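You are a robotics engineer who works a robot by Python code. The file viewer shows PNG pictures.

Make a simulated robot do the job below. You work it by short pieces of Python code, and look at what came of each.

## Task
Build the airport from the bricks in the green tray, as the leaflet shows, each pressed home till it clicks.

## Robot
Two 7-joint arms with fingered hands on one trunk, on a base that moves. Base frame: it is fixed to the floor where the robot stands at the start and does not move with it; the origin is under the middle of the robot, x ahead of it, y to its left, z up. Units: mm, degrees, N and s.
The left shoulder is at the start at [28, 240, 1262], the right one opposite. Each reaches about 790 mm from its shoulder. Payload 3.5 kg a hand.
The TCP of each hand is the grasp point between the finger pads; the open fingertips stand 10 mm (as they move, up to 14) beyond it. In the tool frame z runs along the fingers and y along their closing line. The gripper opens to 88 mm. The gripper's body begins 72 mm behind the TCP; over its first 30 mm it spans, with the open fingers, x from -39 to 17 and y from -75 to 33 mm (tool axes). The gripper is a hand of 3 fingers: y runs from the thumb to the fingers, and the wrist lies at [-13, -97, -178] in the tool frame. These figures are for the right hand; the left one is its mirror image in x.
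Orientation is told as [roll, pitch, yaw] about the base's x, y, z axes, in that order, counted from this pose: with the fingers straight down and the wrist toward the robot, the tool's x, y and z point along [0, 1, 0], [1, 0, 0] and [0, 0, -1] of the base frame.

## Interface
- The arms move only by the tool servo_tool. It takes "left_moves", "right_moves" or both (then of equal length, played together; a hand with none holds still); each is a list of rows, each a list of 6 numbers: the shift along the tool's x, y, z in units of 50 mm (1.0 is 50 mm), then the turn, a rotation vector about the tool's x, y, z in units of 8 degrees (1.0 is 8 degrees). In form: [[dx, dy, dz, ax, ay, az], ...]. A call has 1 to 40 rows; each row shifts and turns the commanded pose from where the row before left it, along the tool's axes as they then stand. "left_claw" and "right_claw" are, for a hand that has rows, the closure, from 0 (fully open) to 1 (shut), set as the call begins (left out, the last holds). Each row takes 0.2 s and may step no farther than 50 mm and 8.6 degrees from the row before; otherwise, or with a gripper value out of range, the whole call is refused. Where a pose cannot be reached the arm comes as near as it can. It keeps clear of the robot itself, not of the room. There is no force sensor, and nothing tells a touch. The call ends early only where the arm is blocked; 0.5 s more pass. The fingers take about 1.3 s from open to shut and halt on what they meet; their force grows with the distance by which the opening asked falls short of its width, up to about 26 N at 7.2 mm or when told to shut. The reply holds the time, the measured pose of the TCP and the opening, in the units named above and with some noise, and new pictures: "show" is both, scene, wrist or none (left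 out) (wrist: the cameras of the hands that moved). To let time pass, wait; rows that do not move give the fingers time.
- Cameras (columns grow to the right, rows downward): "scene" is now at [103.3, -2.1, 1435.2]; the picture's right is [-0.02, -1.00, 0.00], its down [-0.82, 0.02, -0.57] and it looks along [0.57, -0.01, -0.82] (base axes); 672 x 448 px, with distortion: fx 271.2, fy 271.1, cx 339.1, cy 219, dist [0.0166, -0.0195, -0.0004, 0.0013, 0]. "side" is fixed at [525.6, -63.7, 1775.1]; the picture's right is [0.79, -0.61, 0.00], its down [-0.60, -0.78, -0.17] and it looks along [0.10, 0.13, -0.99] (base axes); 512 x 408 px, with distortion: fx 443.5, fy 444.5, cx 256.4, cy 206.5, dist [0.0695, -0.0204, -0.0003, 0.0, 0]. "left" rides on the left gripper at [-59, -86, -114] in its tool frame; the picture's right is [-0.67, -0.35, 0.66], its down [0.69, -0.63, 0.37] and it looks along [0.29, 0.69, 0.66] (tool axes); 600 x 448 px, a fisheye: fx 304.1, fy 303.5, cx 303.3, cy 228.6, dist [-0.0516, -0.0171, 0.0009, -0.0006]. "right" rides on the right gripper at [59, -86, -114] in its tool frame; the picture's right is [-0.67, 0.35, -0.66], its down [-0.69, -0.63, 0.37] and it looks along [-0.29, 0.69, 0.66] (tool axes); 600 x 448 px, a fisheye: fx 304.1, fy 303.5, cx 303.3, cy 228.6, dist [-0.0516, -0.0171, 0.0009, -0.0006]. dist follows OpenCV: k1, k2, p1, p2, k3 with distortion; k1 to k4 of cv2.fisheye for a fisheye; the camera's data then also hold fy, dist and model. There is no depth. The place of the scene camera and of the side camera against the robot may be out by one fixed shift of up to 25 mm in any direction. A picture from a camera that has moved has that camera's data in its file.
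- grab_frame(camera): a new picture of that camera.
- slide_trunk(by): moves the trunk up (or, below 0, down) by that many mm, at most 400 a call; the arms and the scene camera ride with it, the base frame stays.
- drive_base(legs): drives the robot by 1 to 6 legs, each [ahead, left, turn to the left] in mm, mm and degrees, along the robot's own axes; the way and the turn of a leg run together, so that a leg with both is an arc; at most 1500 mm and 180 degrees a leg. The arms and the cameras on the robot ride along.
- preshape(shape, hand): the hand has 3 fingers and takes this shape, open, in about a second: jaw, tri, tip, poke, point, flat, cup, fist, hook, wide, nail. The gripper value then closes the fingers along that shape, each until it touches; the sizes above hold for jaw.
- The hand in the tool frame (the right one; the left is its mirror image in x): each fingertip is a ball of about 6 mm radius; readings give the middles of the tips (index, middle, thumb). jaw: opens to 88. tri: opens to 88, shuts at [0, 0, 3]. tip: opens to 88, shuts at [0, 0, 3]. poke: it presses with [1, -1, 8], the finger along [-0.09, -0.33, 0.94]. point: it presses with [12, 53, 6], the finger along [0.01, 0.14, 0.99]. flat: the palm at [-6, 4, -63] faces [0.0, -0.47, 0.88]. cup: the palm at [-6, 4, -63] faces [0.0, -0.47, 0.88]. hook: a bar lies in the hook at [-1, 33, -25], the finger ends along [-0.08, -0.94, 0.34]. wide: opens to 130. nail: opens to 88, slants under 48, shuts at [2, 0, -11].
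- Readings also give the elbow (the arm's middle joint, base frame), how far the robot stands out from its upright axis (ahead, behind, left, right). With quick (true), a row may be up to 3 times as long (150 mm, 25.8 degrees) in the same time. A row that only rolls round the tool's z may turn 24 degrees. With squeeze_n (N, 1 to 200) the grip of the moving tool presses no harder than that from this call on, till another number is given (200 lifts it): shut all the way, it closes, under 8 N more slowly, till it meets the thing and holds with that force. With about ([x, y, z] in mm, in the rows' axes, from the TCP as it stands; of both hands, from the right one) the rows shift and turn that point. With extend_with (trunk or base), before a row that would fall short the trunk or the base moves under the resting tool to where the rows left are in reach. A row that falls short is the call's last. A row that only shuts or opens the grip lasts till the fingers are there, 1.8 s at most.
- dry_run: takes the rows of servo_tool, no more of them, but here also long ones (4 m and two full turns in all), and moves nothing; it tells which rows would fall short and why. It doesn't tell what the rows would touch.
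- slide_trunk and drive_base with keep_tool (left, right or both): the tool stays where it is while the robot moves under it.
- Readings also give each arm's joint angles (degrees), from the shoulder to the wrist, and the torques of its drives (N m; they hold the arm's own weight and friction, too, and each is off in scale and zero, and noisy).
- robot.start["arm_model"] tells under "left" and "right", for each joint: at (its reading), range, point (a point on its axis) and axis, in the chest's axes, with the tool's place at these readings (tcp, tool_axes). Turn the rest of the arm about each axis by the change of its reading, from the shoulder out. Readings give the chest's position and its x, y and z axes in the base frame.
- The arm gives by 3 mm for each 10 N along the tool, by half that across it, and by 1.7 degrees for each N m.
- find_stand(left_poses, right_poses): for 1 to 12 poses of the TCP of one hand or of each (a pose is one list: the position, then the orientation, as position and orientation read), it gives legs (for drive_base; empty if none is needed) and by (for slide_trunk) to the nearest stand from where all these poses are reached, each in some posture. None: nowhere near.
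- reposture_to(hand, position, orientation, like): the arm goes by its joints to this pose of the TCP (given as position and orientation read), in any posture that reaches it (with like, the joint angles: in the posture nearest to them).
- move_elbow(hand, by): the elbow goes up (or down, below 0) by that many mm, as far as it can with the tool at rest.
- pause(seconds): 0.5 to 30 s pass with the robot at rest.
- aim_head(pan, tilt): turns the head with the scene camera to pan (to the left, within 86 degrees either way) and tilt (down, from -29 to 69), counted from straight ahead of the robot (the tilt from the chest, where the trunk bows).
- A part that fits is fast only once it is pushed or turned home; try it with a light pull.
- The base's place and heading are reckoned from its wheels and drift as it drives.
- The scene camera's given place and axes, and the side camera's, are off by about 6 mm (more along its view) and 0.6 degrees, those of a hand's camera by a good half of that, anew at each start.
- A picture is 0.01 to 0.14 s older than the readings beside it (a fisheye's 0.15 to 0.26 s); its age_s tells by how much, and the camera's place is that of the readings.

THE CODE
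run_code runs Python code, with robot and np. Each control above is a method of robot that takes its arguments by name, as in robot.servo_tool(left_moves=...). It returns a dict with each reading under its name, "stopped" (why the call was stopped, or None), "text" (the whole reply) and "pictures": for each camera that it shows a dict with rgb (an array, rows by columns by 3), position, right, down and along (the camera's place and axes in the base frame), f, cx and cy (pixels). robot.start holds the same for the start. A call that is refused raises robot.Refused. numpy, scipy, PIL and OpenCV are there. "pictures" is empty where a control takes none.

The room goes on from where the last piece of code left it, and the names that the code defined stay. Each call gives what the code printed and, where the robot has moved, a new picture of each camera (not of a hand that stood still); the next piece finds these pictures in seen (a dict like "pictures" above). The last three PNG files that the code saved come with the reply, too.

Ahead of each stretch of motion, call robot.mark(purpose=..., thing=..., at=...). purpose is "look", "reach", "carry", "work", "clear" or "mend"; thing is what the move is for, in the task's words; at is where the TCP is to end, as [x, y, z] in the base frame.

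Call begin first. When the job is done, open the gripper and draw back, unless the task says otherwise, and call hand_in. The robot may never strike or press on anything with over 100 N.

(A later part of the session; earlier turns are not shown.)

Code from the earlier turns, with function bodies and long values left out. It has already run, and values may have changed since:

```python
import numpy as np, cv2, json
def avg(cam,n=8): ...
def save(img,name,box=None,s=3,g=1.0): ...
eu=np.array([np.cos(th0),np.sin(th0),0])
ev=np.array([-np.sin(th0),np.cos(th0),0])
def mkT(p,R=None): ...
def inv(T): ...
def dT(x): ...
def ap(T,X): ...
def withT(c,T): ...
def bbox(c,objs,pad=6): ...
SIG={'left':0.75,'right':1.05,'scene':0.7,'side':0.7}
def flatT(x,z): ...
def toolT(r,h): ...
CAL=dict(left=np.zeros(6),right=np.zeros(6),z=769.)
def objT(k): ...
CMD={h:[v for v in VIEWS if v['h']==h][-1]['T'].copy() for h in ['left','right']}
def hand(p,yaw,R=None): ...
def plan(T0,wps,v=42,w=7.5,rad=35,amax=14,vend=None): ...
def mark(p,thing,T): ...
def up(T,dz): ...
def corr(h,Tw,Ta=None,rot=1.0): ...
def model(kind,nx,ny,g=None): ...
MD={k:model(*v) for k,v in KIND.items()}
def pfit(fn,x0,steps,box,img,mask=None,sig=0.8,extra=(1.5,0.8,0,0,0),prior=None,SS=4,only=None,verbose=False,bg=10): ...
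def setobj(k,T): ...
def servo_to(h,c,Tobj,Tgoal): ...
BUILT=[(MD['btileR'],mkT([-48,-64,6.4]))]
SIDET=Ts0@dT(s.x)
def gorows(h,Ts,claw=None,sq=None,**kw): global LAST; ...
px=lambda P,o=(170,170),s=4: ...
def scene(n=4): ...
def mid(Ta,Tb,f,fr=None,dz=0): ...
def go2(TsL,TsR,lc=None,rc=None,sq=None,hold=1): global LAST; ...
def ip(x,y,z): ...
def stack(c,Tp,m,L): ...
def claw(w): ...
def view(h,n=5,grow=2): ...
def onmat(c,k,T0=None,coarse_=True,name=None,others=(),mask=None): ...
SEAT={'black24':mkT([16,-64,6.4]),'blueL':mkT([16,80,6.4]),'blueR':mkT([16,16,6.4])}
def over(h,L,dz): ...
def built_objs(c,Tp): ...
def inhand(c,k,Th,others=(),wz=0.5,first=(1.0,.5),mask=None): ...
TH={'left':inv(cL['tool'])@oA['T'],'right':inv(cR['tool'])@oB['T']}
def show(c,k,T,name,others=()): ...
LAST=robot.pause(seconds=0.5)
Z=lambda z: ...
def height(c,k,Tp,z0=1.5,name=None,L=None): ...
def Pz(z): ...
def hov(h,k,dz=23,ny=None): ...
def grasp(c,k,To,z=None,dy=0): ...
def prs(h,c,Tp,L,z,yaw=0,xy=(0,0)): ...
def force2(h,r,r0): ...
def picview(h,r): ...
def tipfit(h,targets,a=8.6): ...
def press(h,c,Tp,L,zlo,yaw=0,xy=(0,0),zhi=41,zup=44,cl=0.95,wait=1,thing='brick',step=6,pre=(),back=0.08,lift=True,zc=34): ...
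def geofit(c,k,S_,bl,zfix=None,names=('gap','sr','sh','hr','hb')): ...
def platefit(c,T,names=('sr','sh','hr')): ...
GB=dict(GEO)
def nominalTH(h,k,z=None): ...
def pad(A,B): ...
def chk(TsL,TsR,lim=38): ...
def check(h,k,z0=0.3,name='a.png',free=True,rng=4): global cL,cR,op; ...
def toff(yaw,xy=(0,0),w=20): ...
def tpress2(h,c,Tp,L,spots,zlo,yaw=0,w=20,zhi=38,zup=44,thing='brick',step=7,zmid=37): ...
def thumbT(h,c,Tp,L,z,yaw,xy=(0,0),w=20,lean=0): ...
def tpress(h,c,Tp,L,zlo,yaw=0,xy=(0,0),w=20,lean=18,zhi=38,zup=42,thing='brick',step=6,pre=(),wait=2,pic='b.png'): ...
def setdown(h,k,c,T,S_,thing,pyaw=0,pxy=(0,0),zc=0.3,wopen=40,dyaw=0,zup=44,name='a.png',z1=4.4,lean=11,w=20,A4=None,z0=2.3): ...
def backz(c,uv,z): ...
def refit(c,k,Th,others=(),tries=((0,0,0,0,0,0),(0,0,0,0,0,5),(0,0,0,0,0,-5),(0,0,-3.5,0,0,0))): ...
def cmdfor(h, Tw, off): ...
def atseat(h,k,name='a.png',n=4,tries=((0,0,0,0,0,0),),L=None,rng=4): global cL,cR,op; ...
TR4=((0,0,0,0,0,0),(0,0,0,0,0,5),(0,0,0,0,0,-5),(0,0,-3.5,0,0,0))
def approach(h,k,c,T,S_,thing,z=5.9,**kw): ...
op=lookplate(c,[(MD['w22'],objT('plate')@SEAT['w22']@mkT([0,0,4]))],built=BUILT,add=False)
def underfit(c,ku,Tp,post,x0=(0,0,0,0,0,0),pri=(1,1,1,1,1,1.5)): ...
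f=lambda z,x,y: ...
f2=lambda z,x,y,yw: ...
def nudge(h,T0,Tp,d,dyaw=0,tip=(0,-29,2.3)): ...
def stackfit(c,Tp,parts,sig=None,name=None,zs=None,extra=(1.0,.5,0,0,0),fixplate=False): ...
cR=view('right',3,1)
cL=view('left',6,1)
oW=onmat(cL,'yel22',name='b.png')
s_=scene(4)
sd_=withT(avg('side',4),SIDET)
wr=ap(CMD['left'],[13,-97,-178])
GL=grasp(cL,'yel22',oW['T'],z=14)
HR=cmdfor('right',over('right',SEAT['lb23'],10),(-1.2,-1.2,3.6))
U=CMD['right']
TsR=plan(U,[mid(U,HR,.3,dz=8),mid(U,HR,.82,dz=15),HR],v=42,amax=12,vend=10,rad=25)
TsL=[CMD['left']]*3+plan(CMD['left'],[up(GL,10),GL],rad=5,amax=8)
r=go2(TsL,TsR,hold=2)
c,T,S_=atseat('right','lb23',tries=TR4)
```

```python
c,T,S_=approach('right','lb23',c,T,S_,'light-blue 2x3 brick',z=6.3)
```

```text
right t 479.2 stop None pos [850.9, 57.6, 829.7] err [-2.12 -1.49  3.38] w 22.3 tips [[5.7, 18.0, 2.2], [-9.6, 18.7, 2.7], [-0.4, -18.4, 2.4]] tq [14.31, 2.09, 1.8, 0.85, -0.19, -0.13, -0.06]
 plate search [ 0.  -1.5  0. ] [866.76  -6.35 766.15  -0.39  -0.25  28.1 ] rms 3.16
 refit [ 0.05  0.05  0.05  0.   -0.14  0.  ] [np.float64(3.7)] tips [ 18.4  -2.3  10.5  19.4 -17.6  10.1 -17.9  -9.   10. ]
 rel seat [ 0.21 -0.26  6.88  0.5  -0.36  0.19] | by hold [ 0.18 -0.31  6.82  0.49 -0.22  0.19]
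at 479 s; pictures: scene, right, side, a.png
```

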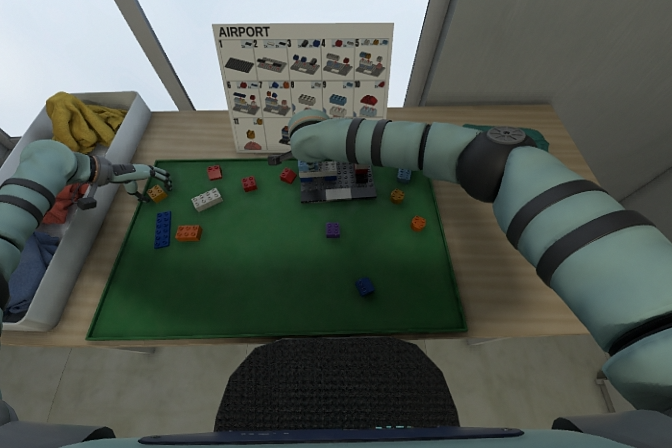

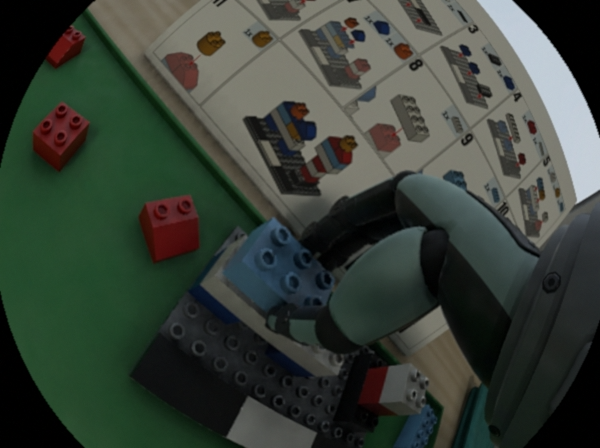

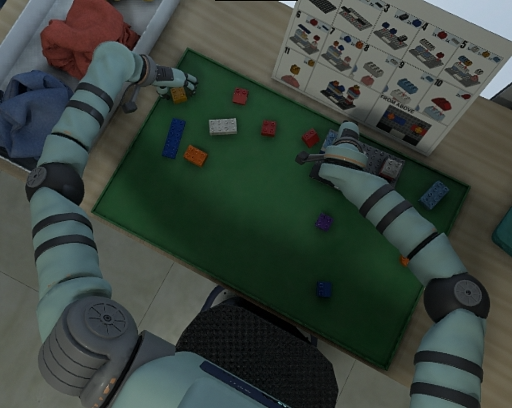

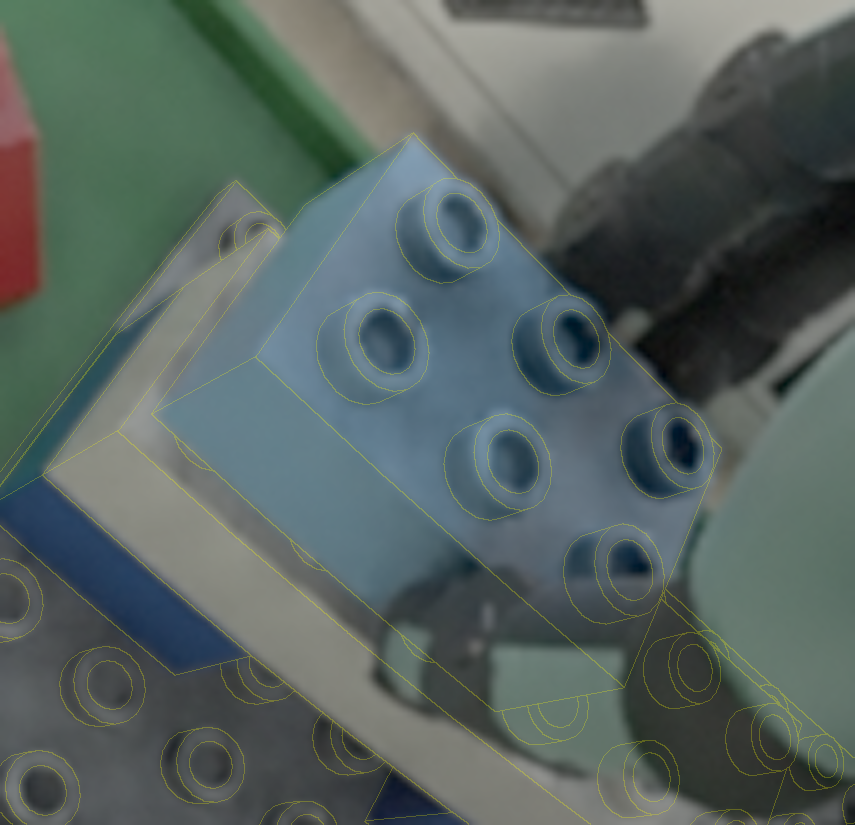

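```python
def seat_in(h,k,c,T,S_,thing,zc=0.5,z1=4.6,**kw):
    A1=servo_to(h,c,T,S_@mkT([0,0,z1])); A2=servo_to(h,c,T,S_@mkT([0,0,zc])); rh=LAST
    mark('carry',thing,A2)
    ra=gorows(h,[A1,mid(A1,A2,.5),A2,A2]); print(' set force',force2(h,ra,rh)[0].round(1))
    return atseat(h,k,n=3,**kw)
c,T,S_=seat_in('right','lb23',c,T,S_,'light-blue 2x3 brick')
```

```text
right t 480.5 stop None pos [849.4, 56.4, 827.2] err [-3.34 -2.9   7.2 ] w 22.6 tips [[4.8, 17.9, 2.8], [-9.6, 18.7, 2.7], [-0.4, -18.4, 2.4]] tq [12.42, 1.17, 1.07, 0.36, 0.25, -0.07, 0.01]
 set force [-0.  -0.6  3.9]
 plate search [-2.   -1.    0.25] [865.1   -7.85 767.03   0.06  -0.35  27.79] rms 3.34
 refit [-0.09 -0.51  0.77  1.36  0.   -0.73] [np.float64(3.4)] tips [ 18.5  -2.3   9.2  19.7 -16.6   9.8 -17.7  -8.5   9.5]
 rel seat [ 0.37  0.22  3.2   0.94  0.4  -0.06] | by hold [ 0.4   0.76  2.49 -0.41  0.39  0.68]
at 480 s; pictures: scene, right, side, a.png
```

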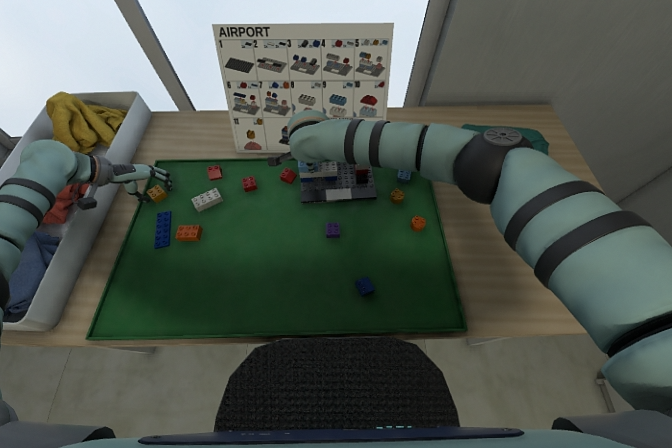

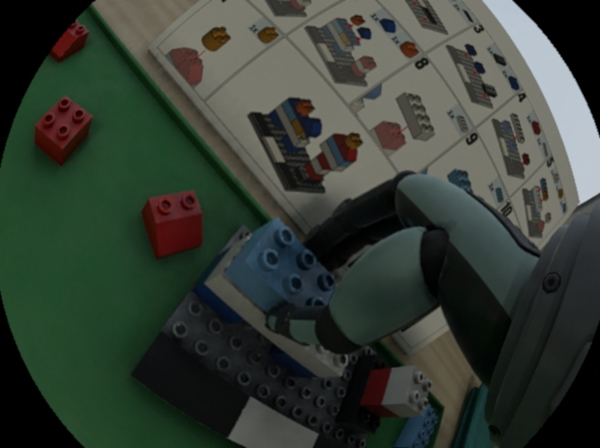

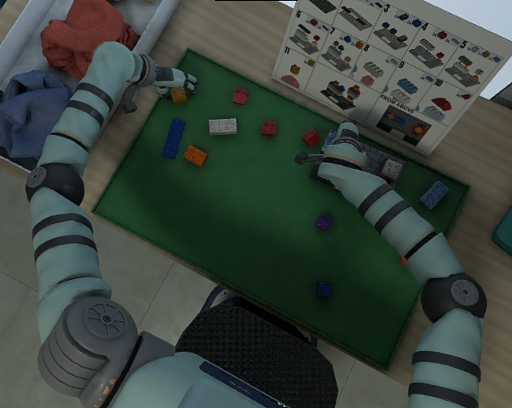

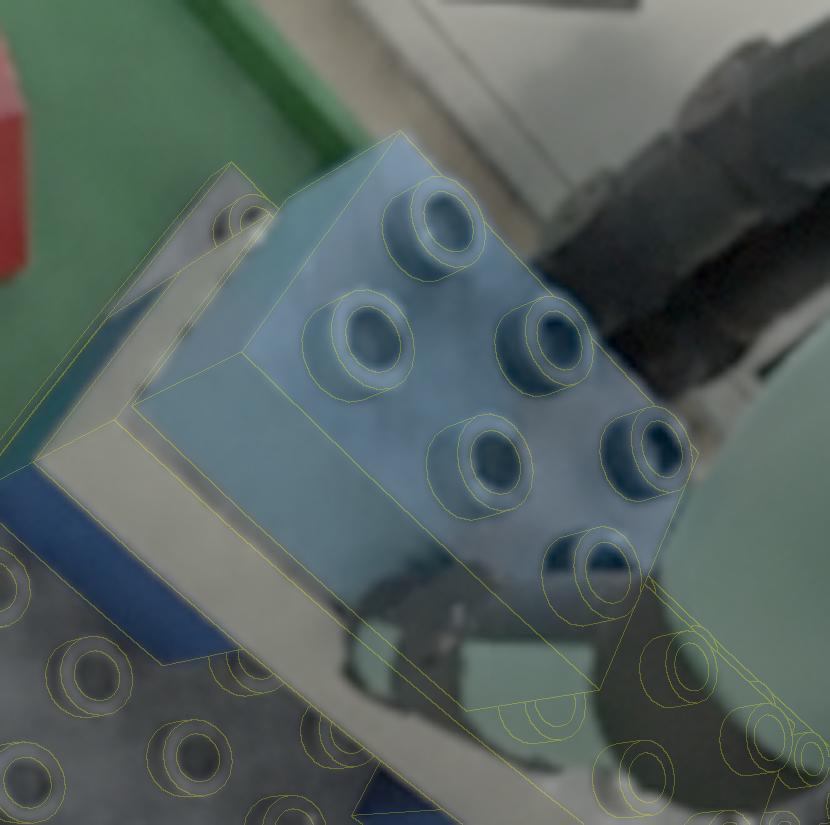

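```python
def letgo(h,k,c,thing,pyaw=0,pxy=(0,0),wopen=44,zup=43,A4=None,z0=2.8,name='a.png',lean=0,w=None):
    A3=up(CMD[h],3)
    if A4 is None: A4=thumbT(h,c,op['T'],SEAT[k],zup,pyaw,pxy,w or wopen,lean)
    Ts2=[A3,A3,A3]+plan(A3,[up(A3,19),A4],rad=6)+[A4]*2
    mark('clear',thing,A4); rb=gorows(h,Ts2,claw=claw(wopen))
    return check(h,k,z0,name)
def tpress(h,c,Tp,L,zlo,yaw=0,xy=(0,0),w=44,lean=0,zhi=38,zup=42,thing='brick',step=6,pre=(),wait=0,pic=None,setw=False):
    """press with the upright thumb in the nest between four studs, then lift off"""
    B1=thumbT(h,c,Tp,L,zhi,yaw,xy,w,lean); B2=up(B1,zlo-zhi); B3=up(B1,zup-zhi)
    Ts=plan(CMD[h],list(pre)+[B1]); Ts+=[B1]*max(0,wait-len(Ts))
    mark('work',thing,B2)
    r0=gorows(h,Ts+plan(B1,[B2],v=step,amax=step,vend=3.5),claw=claw(w) if setw else None,sq=200,show='wrist')
    if r0['stopped']: CMD[h]=toolT(r0,h)
    r1=gorows(h,plan(CMD[h],[B3],v=18,amax=11)+[B3]*2)
    F,res=force2(h,r0,r1); print(' press force',F.round(1),'thumb over seat',(ap(inv(Tp@mkT(L[:3,3]))@toolT(r0,h),np.array(r0[h+'_fingertips'][2]))).round(1))
    if pic: save(r0['pictures'][h]['rgb'],pic,[230,200,430,400] if h=='left' else [170,200,370,400],4,0.55)
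    return r0,r1
c,o=letgo('right','lb23',c,'light-blue 2x3 brick',4,(0,-8))
if o['x'][2]<3.9:
    r0,r1=tpress('right',cR,op['T'],SEAT['lb23'],10,4,(0,-8),thing='light-blue 2x3 brick')
    c,o=check('right','lb23',0.8,rng=6,name='b.png')
```

```text
right t 482.7 stop None pos [875.6, 71.8, 853.7] err [-1.2  -1.86  5.67] w 42.9 tips [[4.9, 28.5, 4.1], [-8.8, 28.5, 4.7], [-0.3, -29.2, 2.9]] tq [15.52, 1.97, 1.69, 0.32, -0.1, -0.12, -0.07]
 plate search [2.   1.   0.75] [866.08  -6.   767.07   0.13   0.08  27.92] rms 3.34
 free fit [ 0.56  0.15  3.56  0.74 -0.87 -0.07] 2.95
 on seat [ 0.09  0.07  4.01  0.21 -0.23 -0.35] rms 3.0
at 483 s; pictures: scene, right, side, a.png
```

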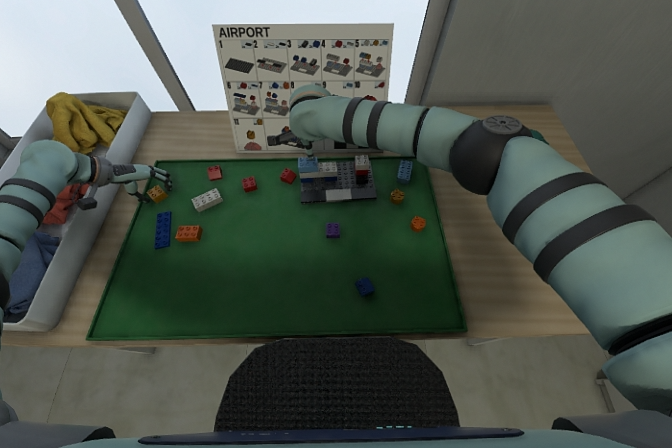

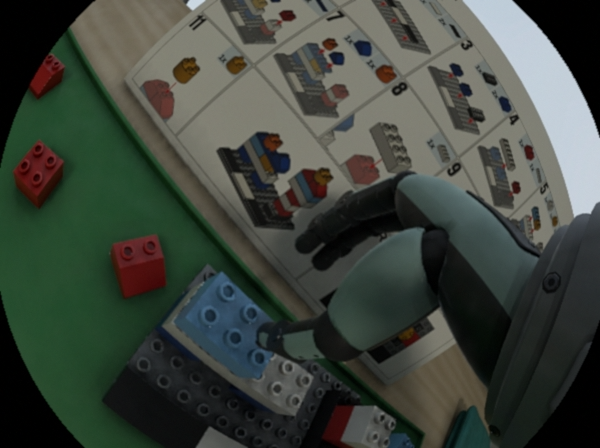

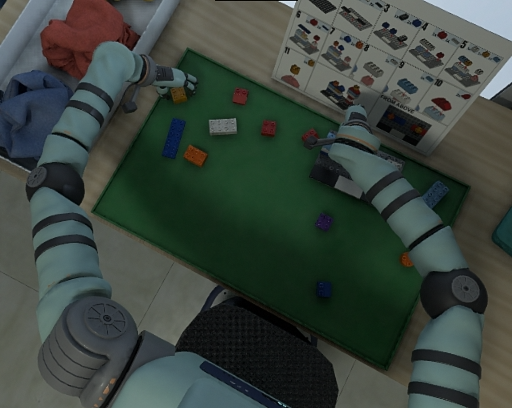

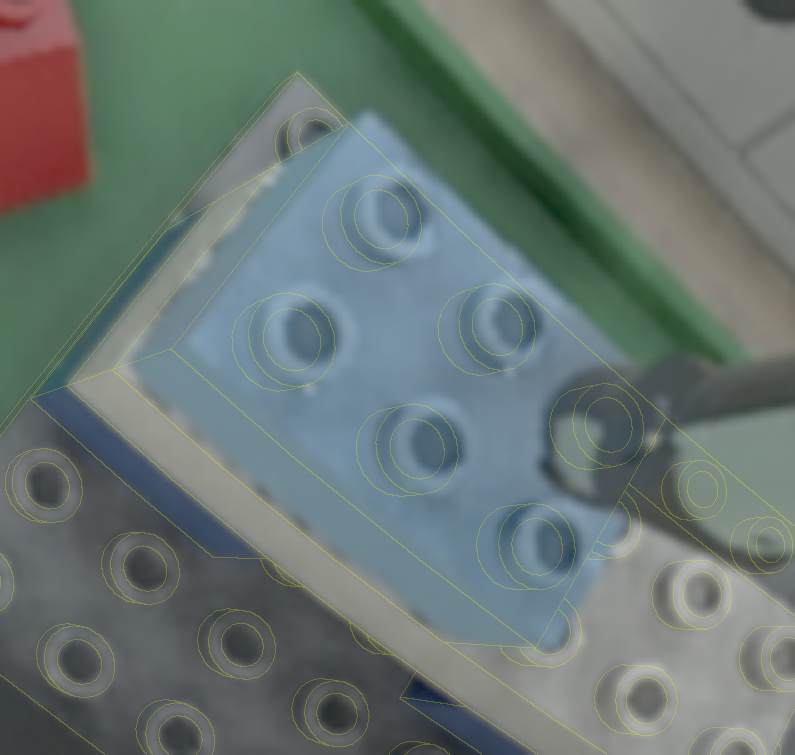

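```python
r0,r1=tpress('right',cR,op['T'],SEAT['lb23'],10,4,(0,-8),thing='light-blue 2x3 brick')
c,o=check('right','lb23',0.8,rng=6)
```

```text
right t 484.2 stop None pos [872.8, 73.6, 838.4] err [-3.77 -0.95 22.3 ] w 43.3 tips [[4.9, 28.5, 4.1], [-8.8, 28.5, 4.7], [-1.6, -29.0, 2.8]] tq [-6.04, -1.41, -4.91, -0.49, 1.7, -1.02, -0.25]
right t 485.6 stop None pos [875.5, 73.8, 851.0] err [-1.07 -0.75  2.9 ] w 43.6 tips [[4.9, 28.5, 4.1], [-8.8, 28.5, 4.7], [-0.1, -28.6, 2.3]] tq [15.01, 2.63, 1.47, 0.9, -0.21, -0.16, -0.01]
 press force [-0.7 -0.8 34.7] thumb over seat [-1.7 -8.2 24.3]
 plate search [0.5 0.5 0. ] [865.62  -6.05 766.26   0.12   0.03  27.78] rms 3.29
 free fit [ 0.67  0.02  0.09 -0.36 -0.62 -0.02] 2.57
 on seat [ 0.09  0.05  0.51 -0.61  0.34 -0.24] rms 2.66
at 486 s; pictures: scene, side, a.png
```

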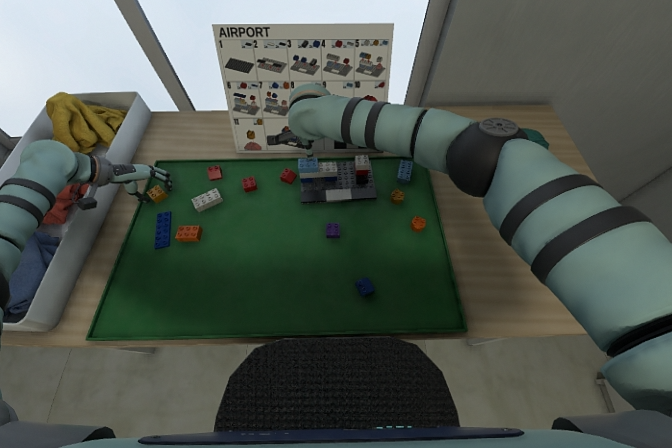

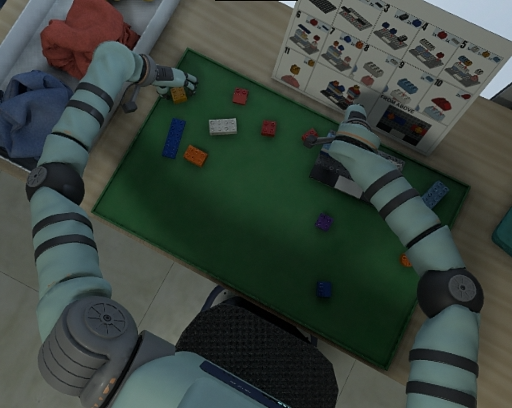

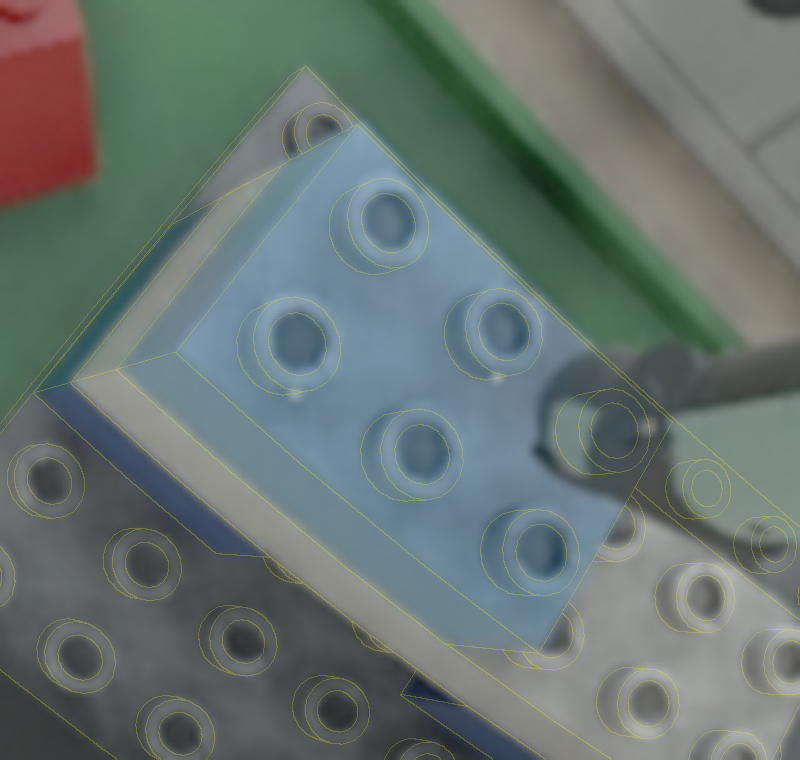

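```python
BUILT.append((MD['lb23'],SEAT['lb23']))
cL=view('left',6,1); oW=onmat(cL,'yel22',coarse_=False)
def gpose(h,z=14,dy=0): return hand([0.3,(1.5 if h=='right' else -1.5)+dy,z],0)
setobj('bslope',flatT([628.8,-172.8,50.5],CAL['z']))
HR=cmdfor('right',objT('bslope')@gpose('right',12.5+23,4),(-0.5,-1.5,3))
TsR=plan(CMD['right'],[mid(CMD['right'],HR,.25,dz=10),mid(CMD['right'],HR,.8,dz=14),HR])
GL=CMD['left']; UL=up(GL,28)
TsL=[GL]*(len(TsR)-4)+plan(GL,[UL],v=14,amax=8)
assert chk(TsL,TsR)
mark('reach','yellow 2x2 brick',GL)
r=go2(TsL,TsR,lc=claw(14),sq=200,hold=2); print(r['left_fingertips'])
cL=view('left',3,1); TH['left']=nominalTH('left','yel22',14)
Tb_=refit(cL,'yel22',TH['left'],tries=TR4); TH['left']=inv(cL['tool'])@Tb_; show(cL,'yel22',Tb_,'a.png')
cR=view('right',6,1); oB=onmat(cR,'bslope',name='b.png')
```

```text
yel22 moved [ 0.43  1.36 -0.2 ] rms 4.2 tips rel part [ 29.   -8.4  10.   29.8   5.5  10.8 -28.    0.6   9.2]
clear [298. 309. 329. 353. 365. 379. 396. 416. 437. 458. 471. 478.]
['every row is in reach', 'left fingertips at the last pose, as now bent (base frame): [[663.0, 377.0, 803.0], [668.0, 390.0, 804.0], [613.0, 405.0, 804.0]]', 'right fingertips at the last pose, as now bent (base frame): [[638.0, -145.0, 797.0], [649.0, -154.0, 797.0], [606.0, -192.0, 798.0]]']
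left minz [ 6.  6.  6.  6.  6.  6.  6.  6. 10. 20. 30. 34.]
right minz [72. 72. 71. 68. 64. 60. 55. 51. 43. 33. 26. 24.]
left t 489.3 stop None pos [637.8, 393.1, 806.6] err [-1.22 -1.1  -2.71] w 23.5 elb [323.9, 274.1, 1039.9] q [37.3, 59.1, -25.1, 56.8, 120.0, -73.5, -45.5]
right t 489.3 stop None pos [624.4, -170.5, 801.0] err [-0.85 -2.93  2.44] w 43.7 elb [765.5, -463.4, 1034.6] q [60.9, 42.7, -96.9, 137.2, 37.8, -98.9, 122.2]
[[-2.1, 18.6, 2.8], [8.5, 18.8, 3.0], [1.7, -19.4, 2.3]]
 refit [ 2.61  2.96 -2.74 -0.88  1.75 -0.81] [np.float64(5.1), np.float64(5.2), np.float64(5.0), np.float64(6.4)] tips [ 15.9  -7.5  14.3  16.7   3.1  14.3 -21.9  -1.6  13.8]
  bslope moved [ 1.03 -2.87 -0.17] rms 2.8 tips rel part [ 26.7  12.6  31.7  26.8  -1.1  31.1 -30.4   7.3  33.2]
at 489 s; pictures: scene, right, left, side, a.png, b.png
```

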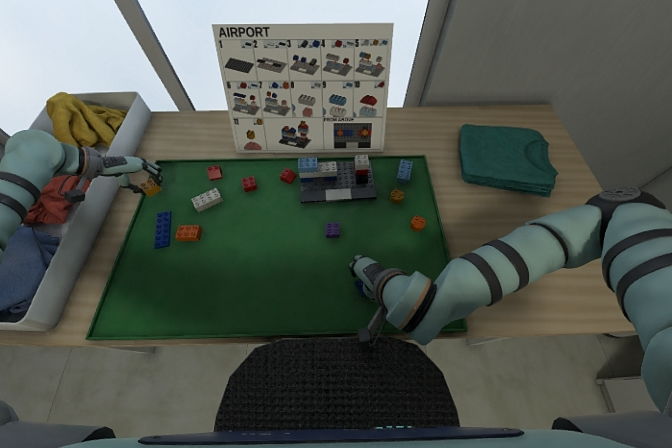

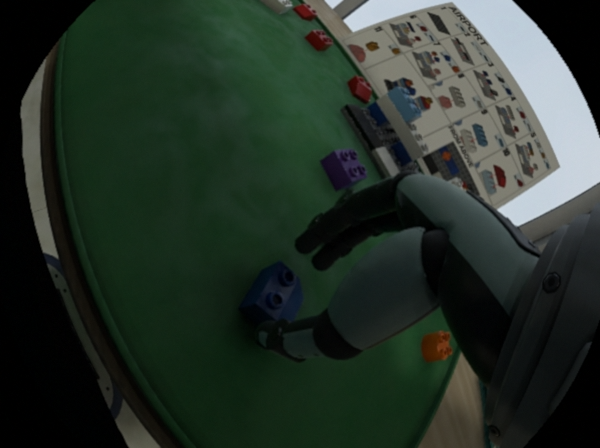

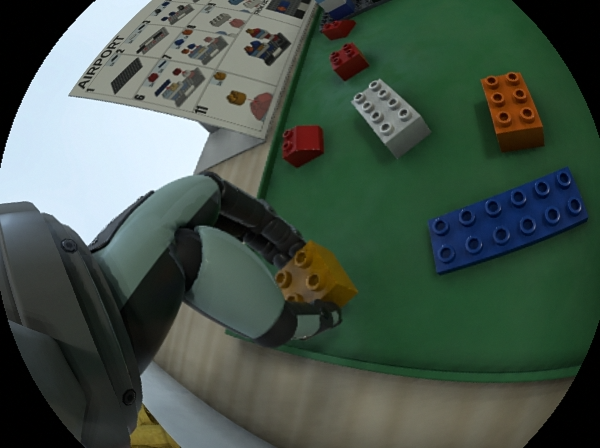

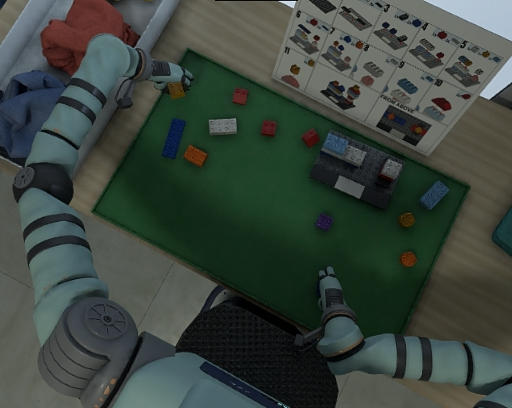

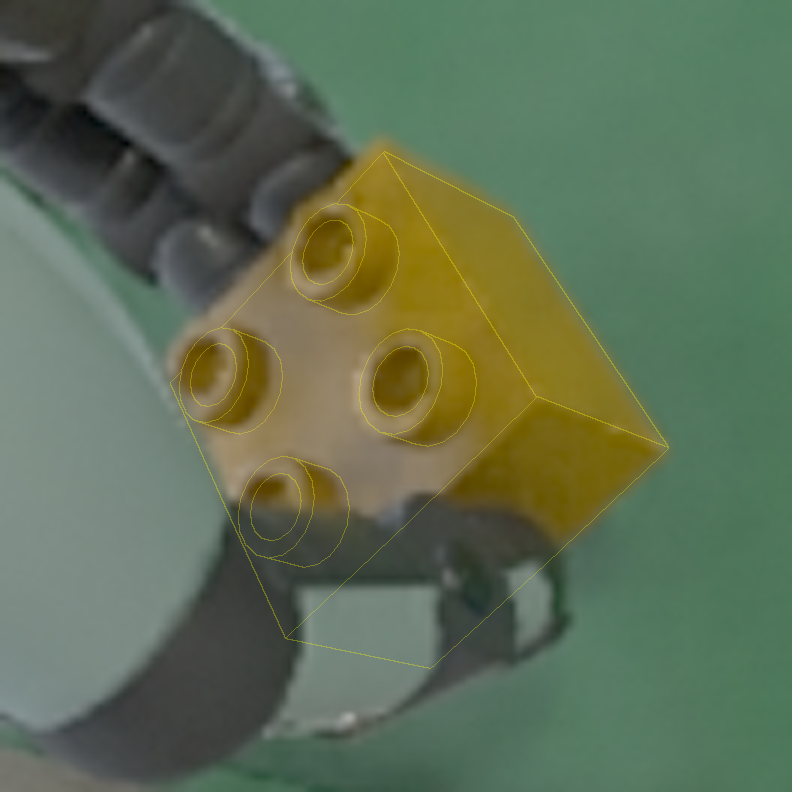

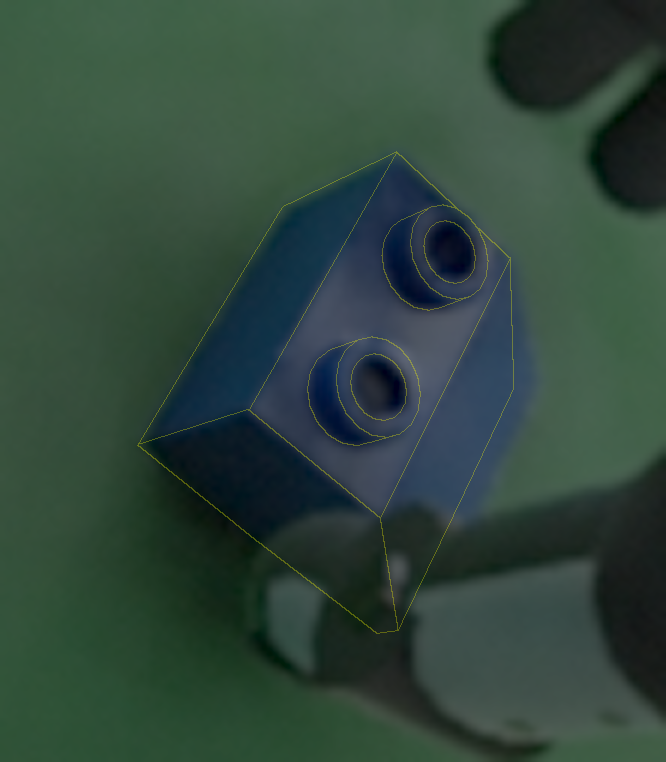

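```python
cL=view('left',2,1); TH['left']=nominalTH('left','yel22',14)
Tb_=refit(cL,'yel22',TH['left'],tries=((0,0,0,0,0,0),(0,0,1.5,0,0,0),(0,1,1.5,0,2,-3),(-1,0,3,0,0,0))); show(cL,'yel22',Tb_,'a.png')
print(LAST['time_s'], robot.grab_frame(camera='left')['text'][:400])
```

```text
refit [ 1.01  2.01  1.05  0.86  0.05 -1.63] [np.float64(5.2), np.float64(3.7), np.float64(3.7), np.float64(3.7)] tips [ 18.   -5.9  10.3  18.6   4.7   9.9 -19.8  -0.6  10.6]
489.3 taken
at 489 s; pictures: a.png
```

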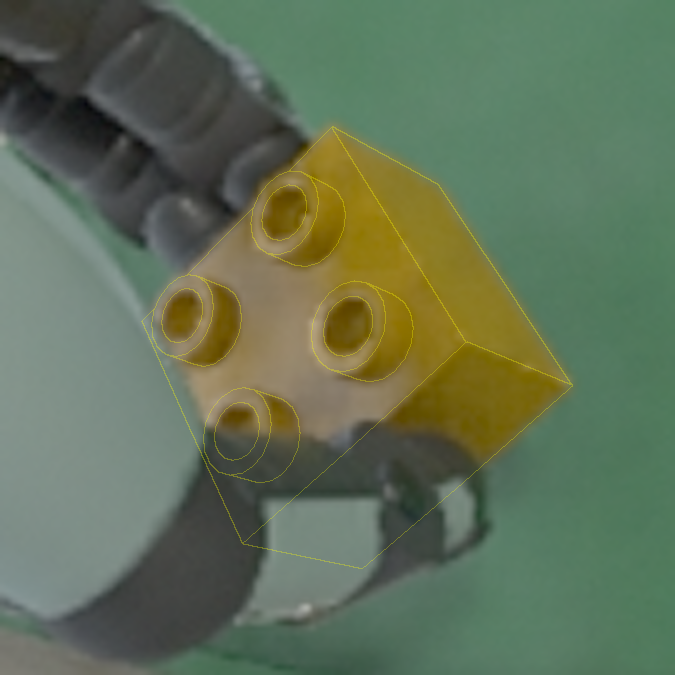

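```python
TH['left']=inv(cL['tool'])@Tb_
def slopefit(c,k,T):
    m0=MD[k]; box=bbox(c,[(m0,T)],12)
    def fn(x):
        G2=dict(m0['g']); G2['lip']=x[3]; return c,[(model('slope',2,2,G2),T@dT([x[0],x[1],0,0,0,x[2]]))]
    o=pfit(fn,[0,0,0,6],[.3,.3,1,.5],box,c['rgb'],c['mask'],SIG[c['h']],(1,.5,0,0,0),prior=([0,0,0,6],[3,3,5,4])); print(o['x'],o['sd'],o['rms']); return o
o_=slopefit(cR,'bslope',oB['T'])
GS=dict(GB); GS['lip']=float(o_['x'][3])
for k in ('bslope','slopeA','slopeB'):
    m=MD[k]; m2=model('slope',2,2,GS); m2['lab']=m['lab'].copy(); m2['nl']=m['nl']; MD[k]=m2
oB=onmat(cR,'bslope',T0=oB['T'],coarse_=False,name='b.png'); setobj('bslope',oB['T'])
GR=corr('right',oB['T']@gpose('right',13,3.5),Ta=cR['tool'])
ov=lambda x,y,z: cmdfor('left',over('left',SEAT['yel22']@mkT([x,y,0]),z),(-0.5,-1.2,-0.5))
HL=ov(0,-5,10); U=CMD['left']
TsL=plan(U,[mid(U,ov(-12,60,34),.5,dz=8),ov(-12,60,34),ov(-2,-7,31),HL],v=42,amax=12,vend=7,rad=9)
print([np.round(ap(inv(objT('plate')@SEAT['yel22'])@T_@TH['left'],[0,0,0])).tolist() for T_ in TsL[-9:]])
TsR=[CMD['right']]*8+plan(CMD['right'],[up(GR,10),GR],rad=5,amax=8)
assert chk(TsL,TsR)
mark('carry','yellow 2x2 brick',HL)
r=go2(TsL,TsR,hold=2); print(r['left_fingertips'])
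c,T,S_=atseat('left','yel22',tries=((0,0,0,0,0,0),(0,0,0.5,0,0,-3),(0,0,-3,0,0,0)))
```

```text
[-0.02 -0.03  0.03  7.3 ] [0.04 0.03 0.16 0.28] 2.276980266243196
  bslope moved [ 0.  0. -0.] rms 2.5 tips rel part [ 26.7  12.6  31.7  26.8  -1.1  31.1 -30.4   7.3  33.2]
[[-16.0, 178.0, 24.0], [-14.0, 138.0, 28.0], [-13.0, 99.0, 31.0], [-11.0, 61.0, 34.0], [-6.0, 30.0, 33.0], [-3.0, 6.0, 32.0], [-1.0, -5.0, 26.0], [1.0, -5.0, 15.0], [1.0, -4.0, 11.0]]
clear [472. 459. 428. 384. 342. 301. 263. 229. 203. 188. 182. 173. 170. 167. 163. 162.]
['every row is in reach', 'left fingertips at the last pose, as now bent (base frame): [[887.0, 29.0, 830.0], [882.0, 39.0, 830.0], [851.0, 15.0, 830.0]]', 'right fingertips at the last pose, as now bent (base frame): [[641.0, -145.0, 774.0], [652.0, -154.0, 774.0], [609.0, -192.0, 775.0]]']
left minz [35. 39. 44. 51. 58. 65. 69. 73. 76. 80. 83. 82. 81. 74. 64. 59.]
right minz [24. 24. 24. 24. 24. 24. 24. 24. 18.  6.  1.  1.  1.  1.  1.  1.]
left t 493.9 stop None pos [868.2, 22.9, 833.1] err [-0.4  -0.71 -1.26] w 22.9 elb [513.4, 127.0, 1001.3] q [60.3, 18.2, -51.6, 75.6, 45.6, -88.4, 87.1]
right t 493.9 stop None pos [628.0, -170.3, 777.6] err [-0.54 -2.71  1.69] w 43.7 elb [759.7, -460.0, 1027.2] q [60.0, 41.7, -99.1, 133.2, 33.6, -95.1, 121.6]
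[[-8.4, 18.0, 3.0], [11.7, 19.4, 3.1], [1.8, -18.9, 2.4]]
 plate search [0.   1.   0.25] [864.84  -5.33 766.4    0.04  -0.2   27.76] rms 4.2
 refit [-0.74 -2.28  0.35 -1.93  0.54 -7.88] [np.float64(5.1), np.float64(5.1), np.float64(5.1)] tips [ 19.   -7.6   9.7  18.4  12.5  10.  -18.8  -1.1  10. ]
 rel seat [ 1.16 -8.62  8.21 -1.9  -0.31 -8.04] | by hold [ 1.63 -6.51  8.24 -0.03 -0.86 -0.14]
at 494 s; pictures: scene, right, left, side, b.png, a.png
```

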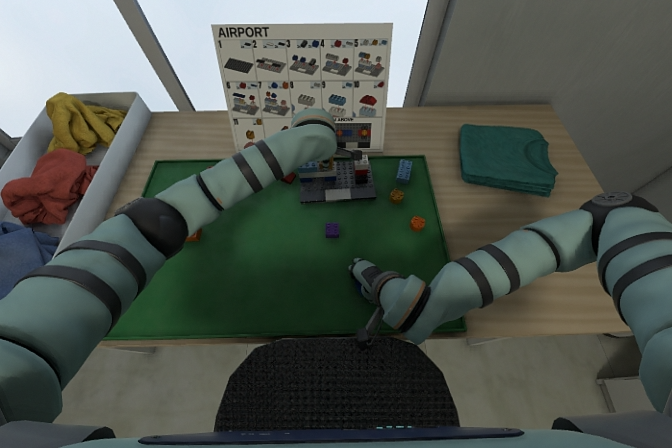

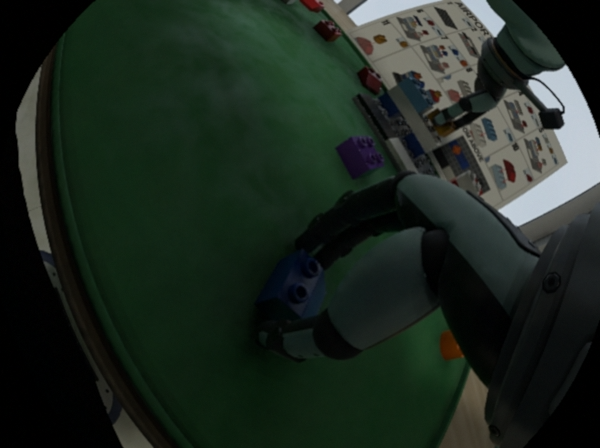

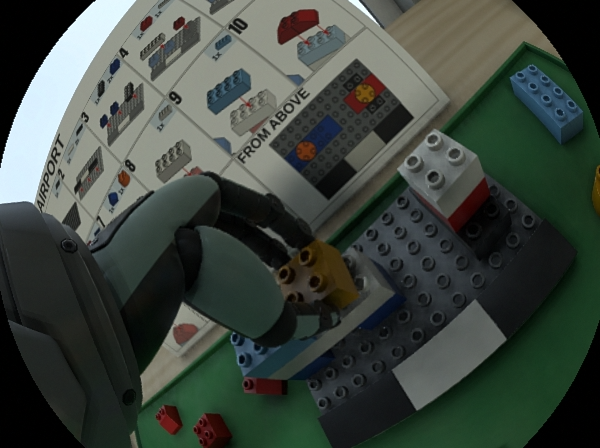

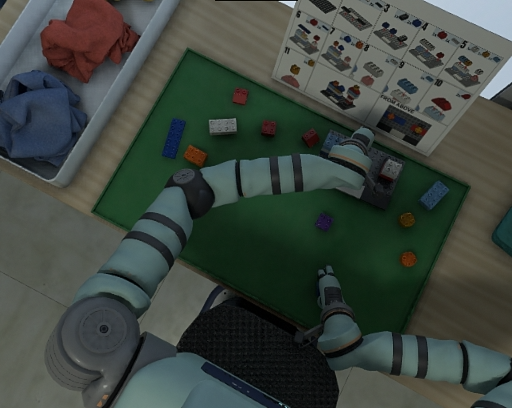

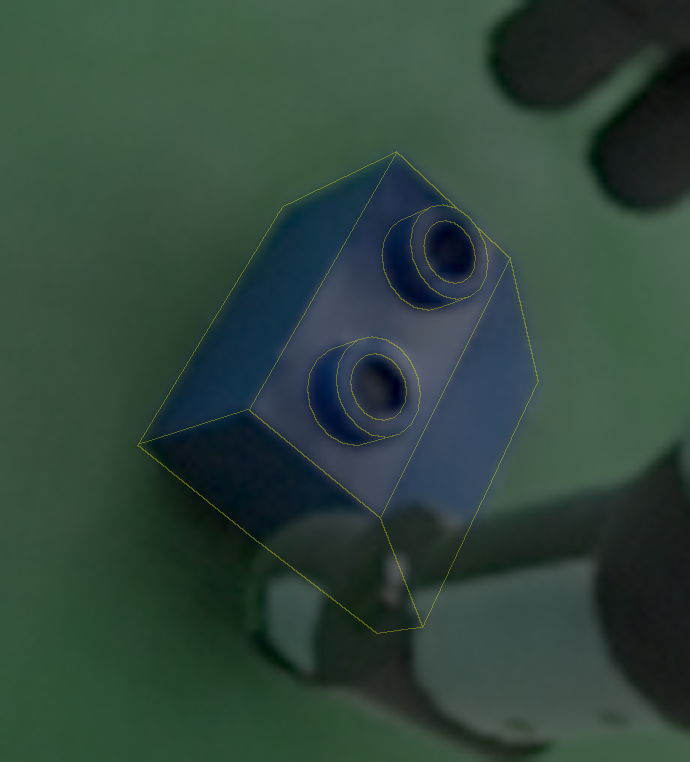

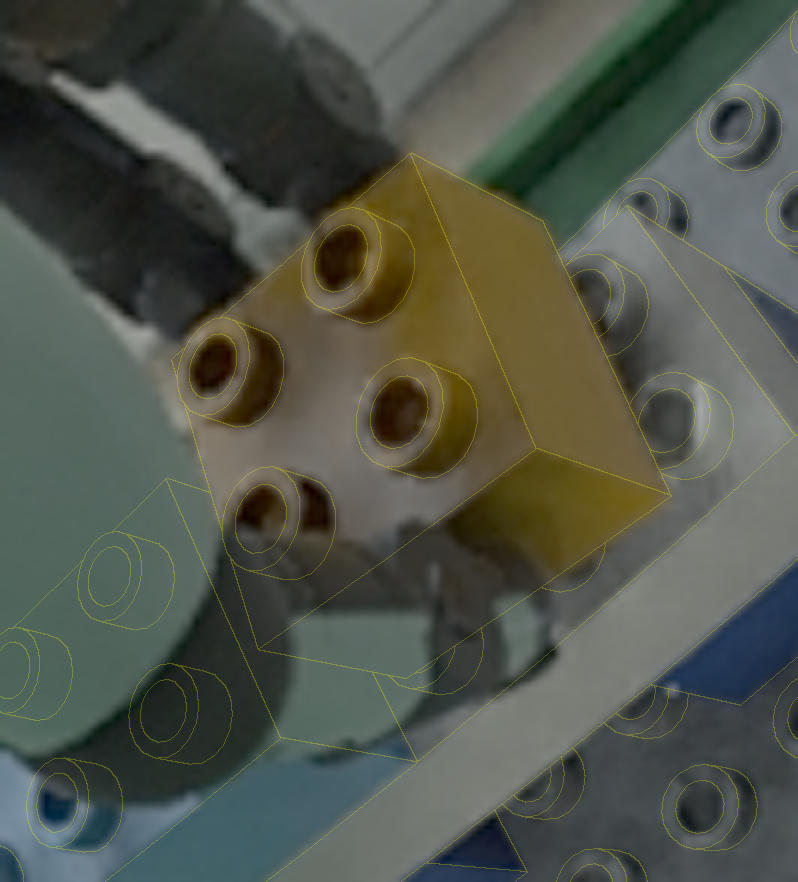

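```python
A0=servo_to('left',c,T,S_@mkT([0,-4,7.5])); A1=servo_to('left',c,T,S_@mkT([0,-0.3,6.3]))
mark('carry','yellow 2x2 brick',A1)
r=gorows('left',[mid(CMD['left'],A0,.5),A0,A1,A1])
c,T,S_=atseat('left','yel22',tries=((0,0,0,0,0,0),(0,0,0,0,0,-3)),n=3)
```

```text
left t 494.9 stop None pos [864.8, 28.1, 830.7] err [ 0.68 -2.04 -1.7 ] w 22.5 tips [[-8.4, 18.0, 3.0], [11.7, 19.4, 3.1], [0.7, -19.3, 1.9]] tq [14.06, 1.58, 3.1, 4.61, -0.34, -0.04, 0.0]
 plate search [0.  2.  0.5] [863.96  -3.62 765.34  -0.     0.02  28.26] rms 4.13
 refit [-0.24 -0.62  0.49  0.24  0.64  1.27] [np.float64(4.7), np.float64(4.7)] tips [ 18.7  -7.6   9.8  18.5  12.5  10.  -19.2  -1.4  10.2]
 rel seat [-0.01 -3.06  7.56  0.06  0.77  1.1 ] | by hold [ 0.14 -2.51  7.2  -0.18  0.13 -0.17]
at 495 s; pictures: scene, left, side, a.png
```

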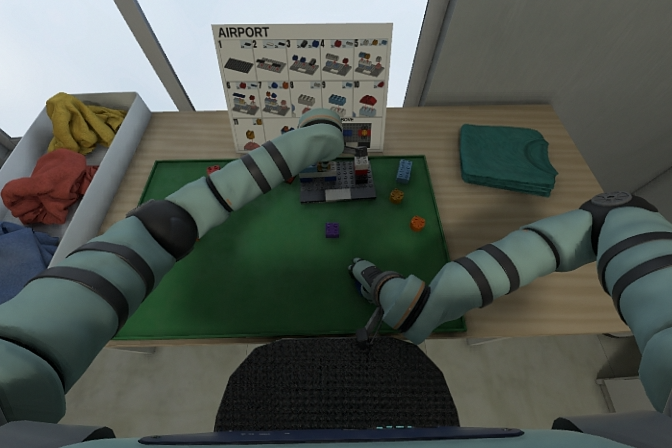

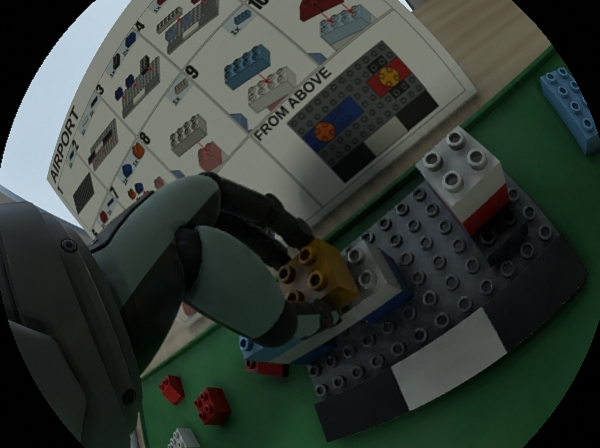

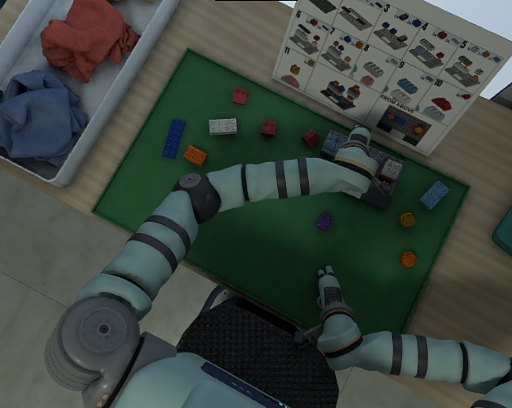

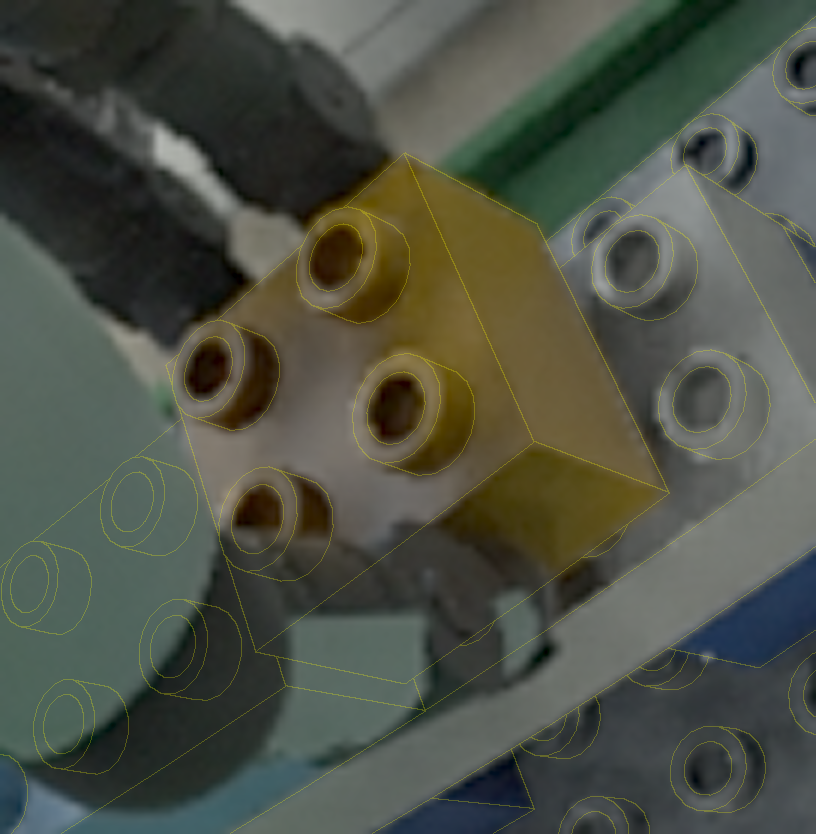

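```python
c,T,S_=approach('left','yel22',c,T,S_,'yellow 2x2 brick',z=5.8,n=3)
```

```text
left t 495.7 stop None pos [862.6, 32.8, 830.2] err [ 0.09  0.04 -0.45] w 22.4 tips [[-8.4, 18.0, 3.0], [11.2, 18.0, 3.8], [-0.5, -19.4, 2.0]] tq [13.66, 1.65, 3.09, 5.19, -0.36, -0.05, 0.01]
 plate search [ 1.5   0.5  -0.25] [864.1   -3.03 767.17   0.17  -0.2   28.2 ] rms 4.0
 refit [-0.35 -1.07  0.12  0.33 -0.12  2.93] [np.float64(4.3)] tips [ 18.6  -7.5   9.8  18.1  12.1   9.2 -19.   -0.6  10.1]
 rel seat [ 0.37 -0.37  4.71  0.42 -0.12  2.85] | by hold [ 0.5   0.52  4.9   0.09  0.   -0.08]
at 496 s; pictures: scene, left, side, a.png
```

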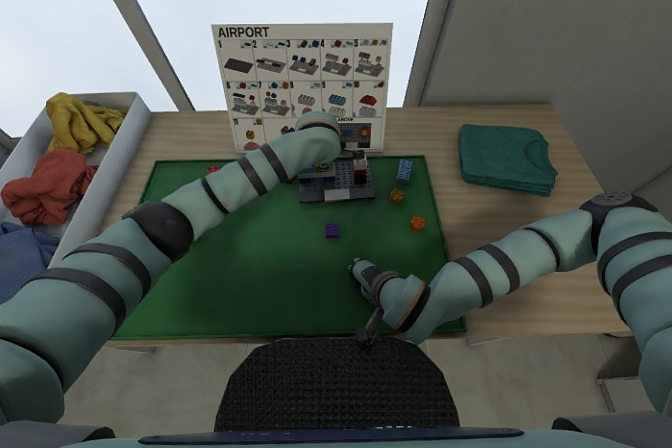

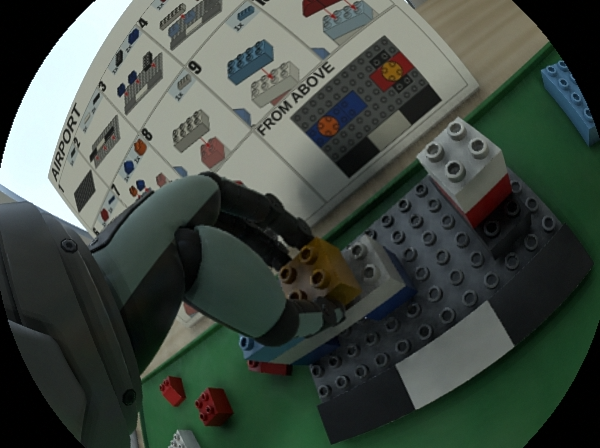

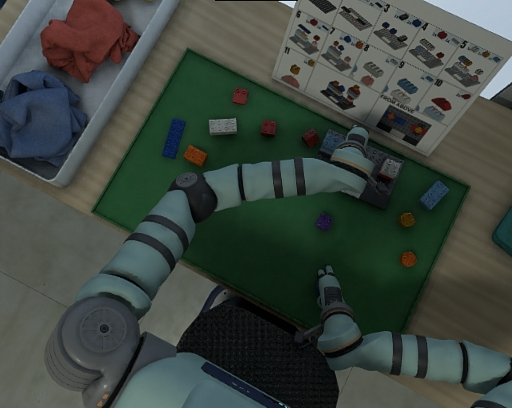

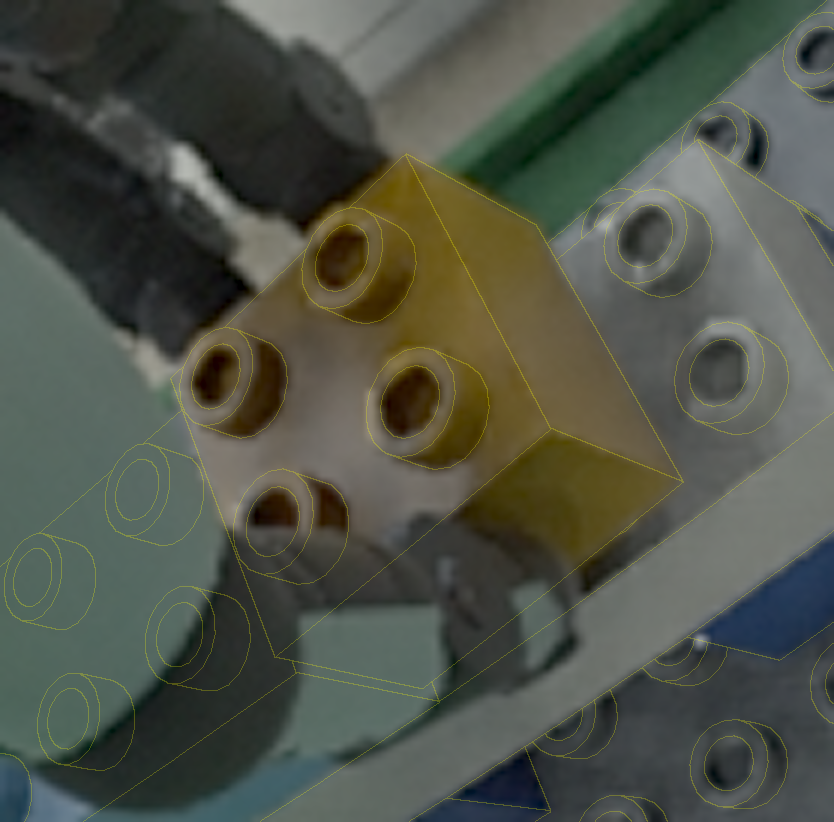

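```python
c,T,S_=seat_in('left','yel22',c,T,S_,'yellow 2x2 brick',zc=1.0,z1=4.6)
```

```text
left t 496.8 stop None pos [862.8, 32.8, 827.4] err [ 0.79 -0.23  0.47] w 22.3 tips [[-8.4, 18.0, 3.0], [11.2, 18.0, 3.8], [-0.5, -19.4, 2.0]] tq [11.97, 0.55, 2.37, 3.65, 0.04, 0.58, 0.01]
 set force [-4.2  3.5  7.1]
 plate search [0.5  0.   0.25] [864.01  -3.54 767.14  -0.    -0.06  28.26] rms 4.06
 refit [ 0.2   0.02  0.03 -0.2   0.16  0.04] [np.float64(4.5)] tips [ 18.1  -7.7  10.1  17.7  11.9   9.5 -19.5  -0.8  10.3]
 rel seat [ 0.61  0.15  2.81  0.07 -0.04  0.03] | by hold [ 0.52  0.21  2.62  0.27 -0.2  -0.02]
at 497 s; pictures: scene, side, a.png
```

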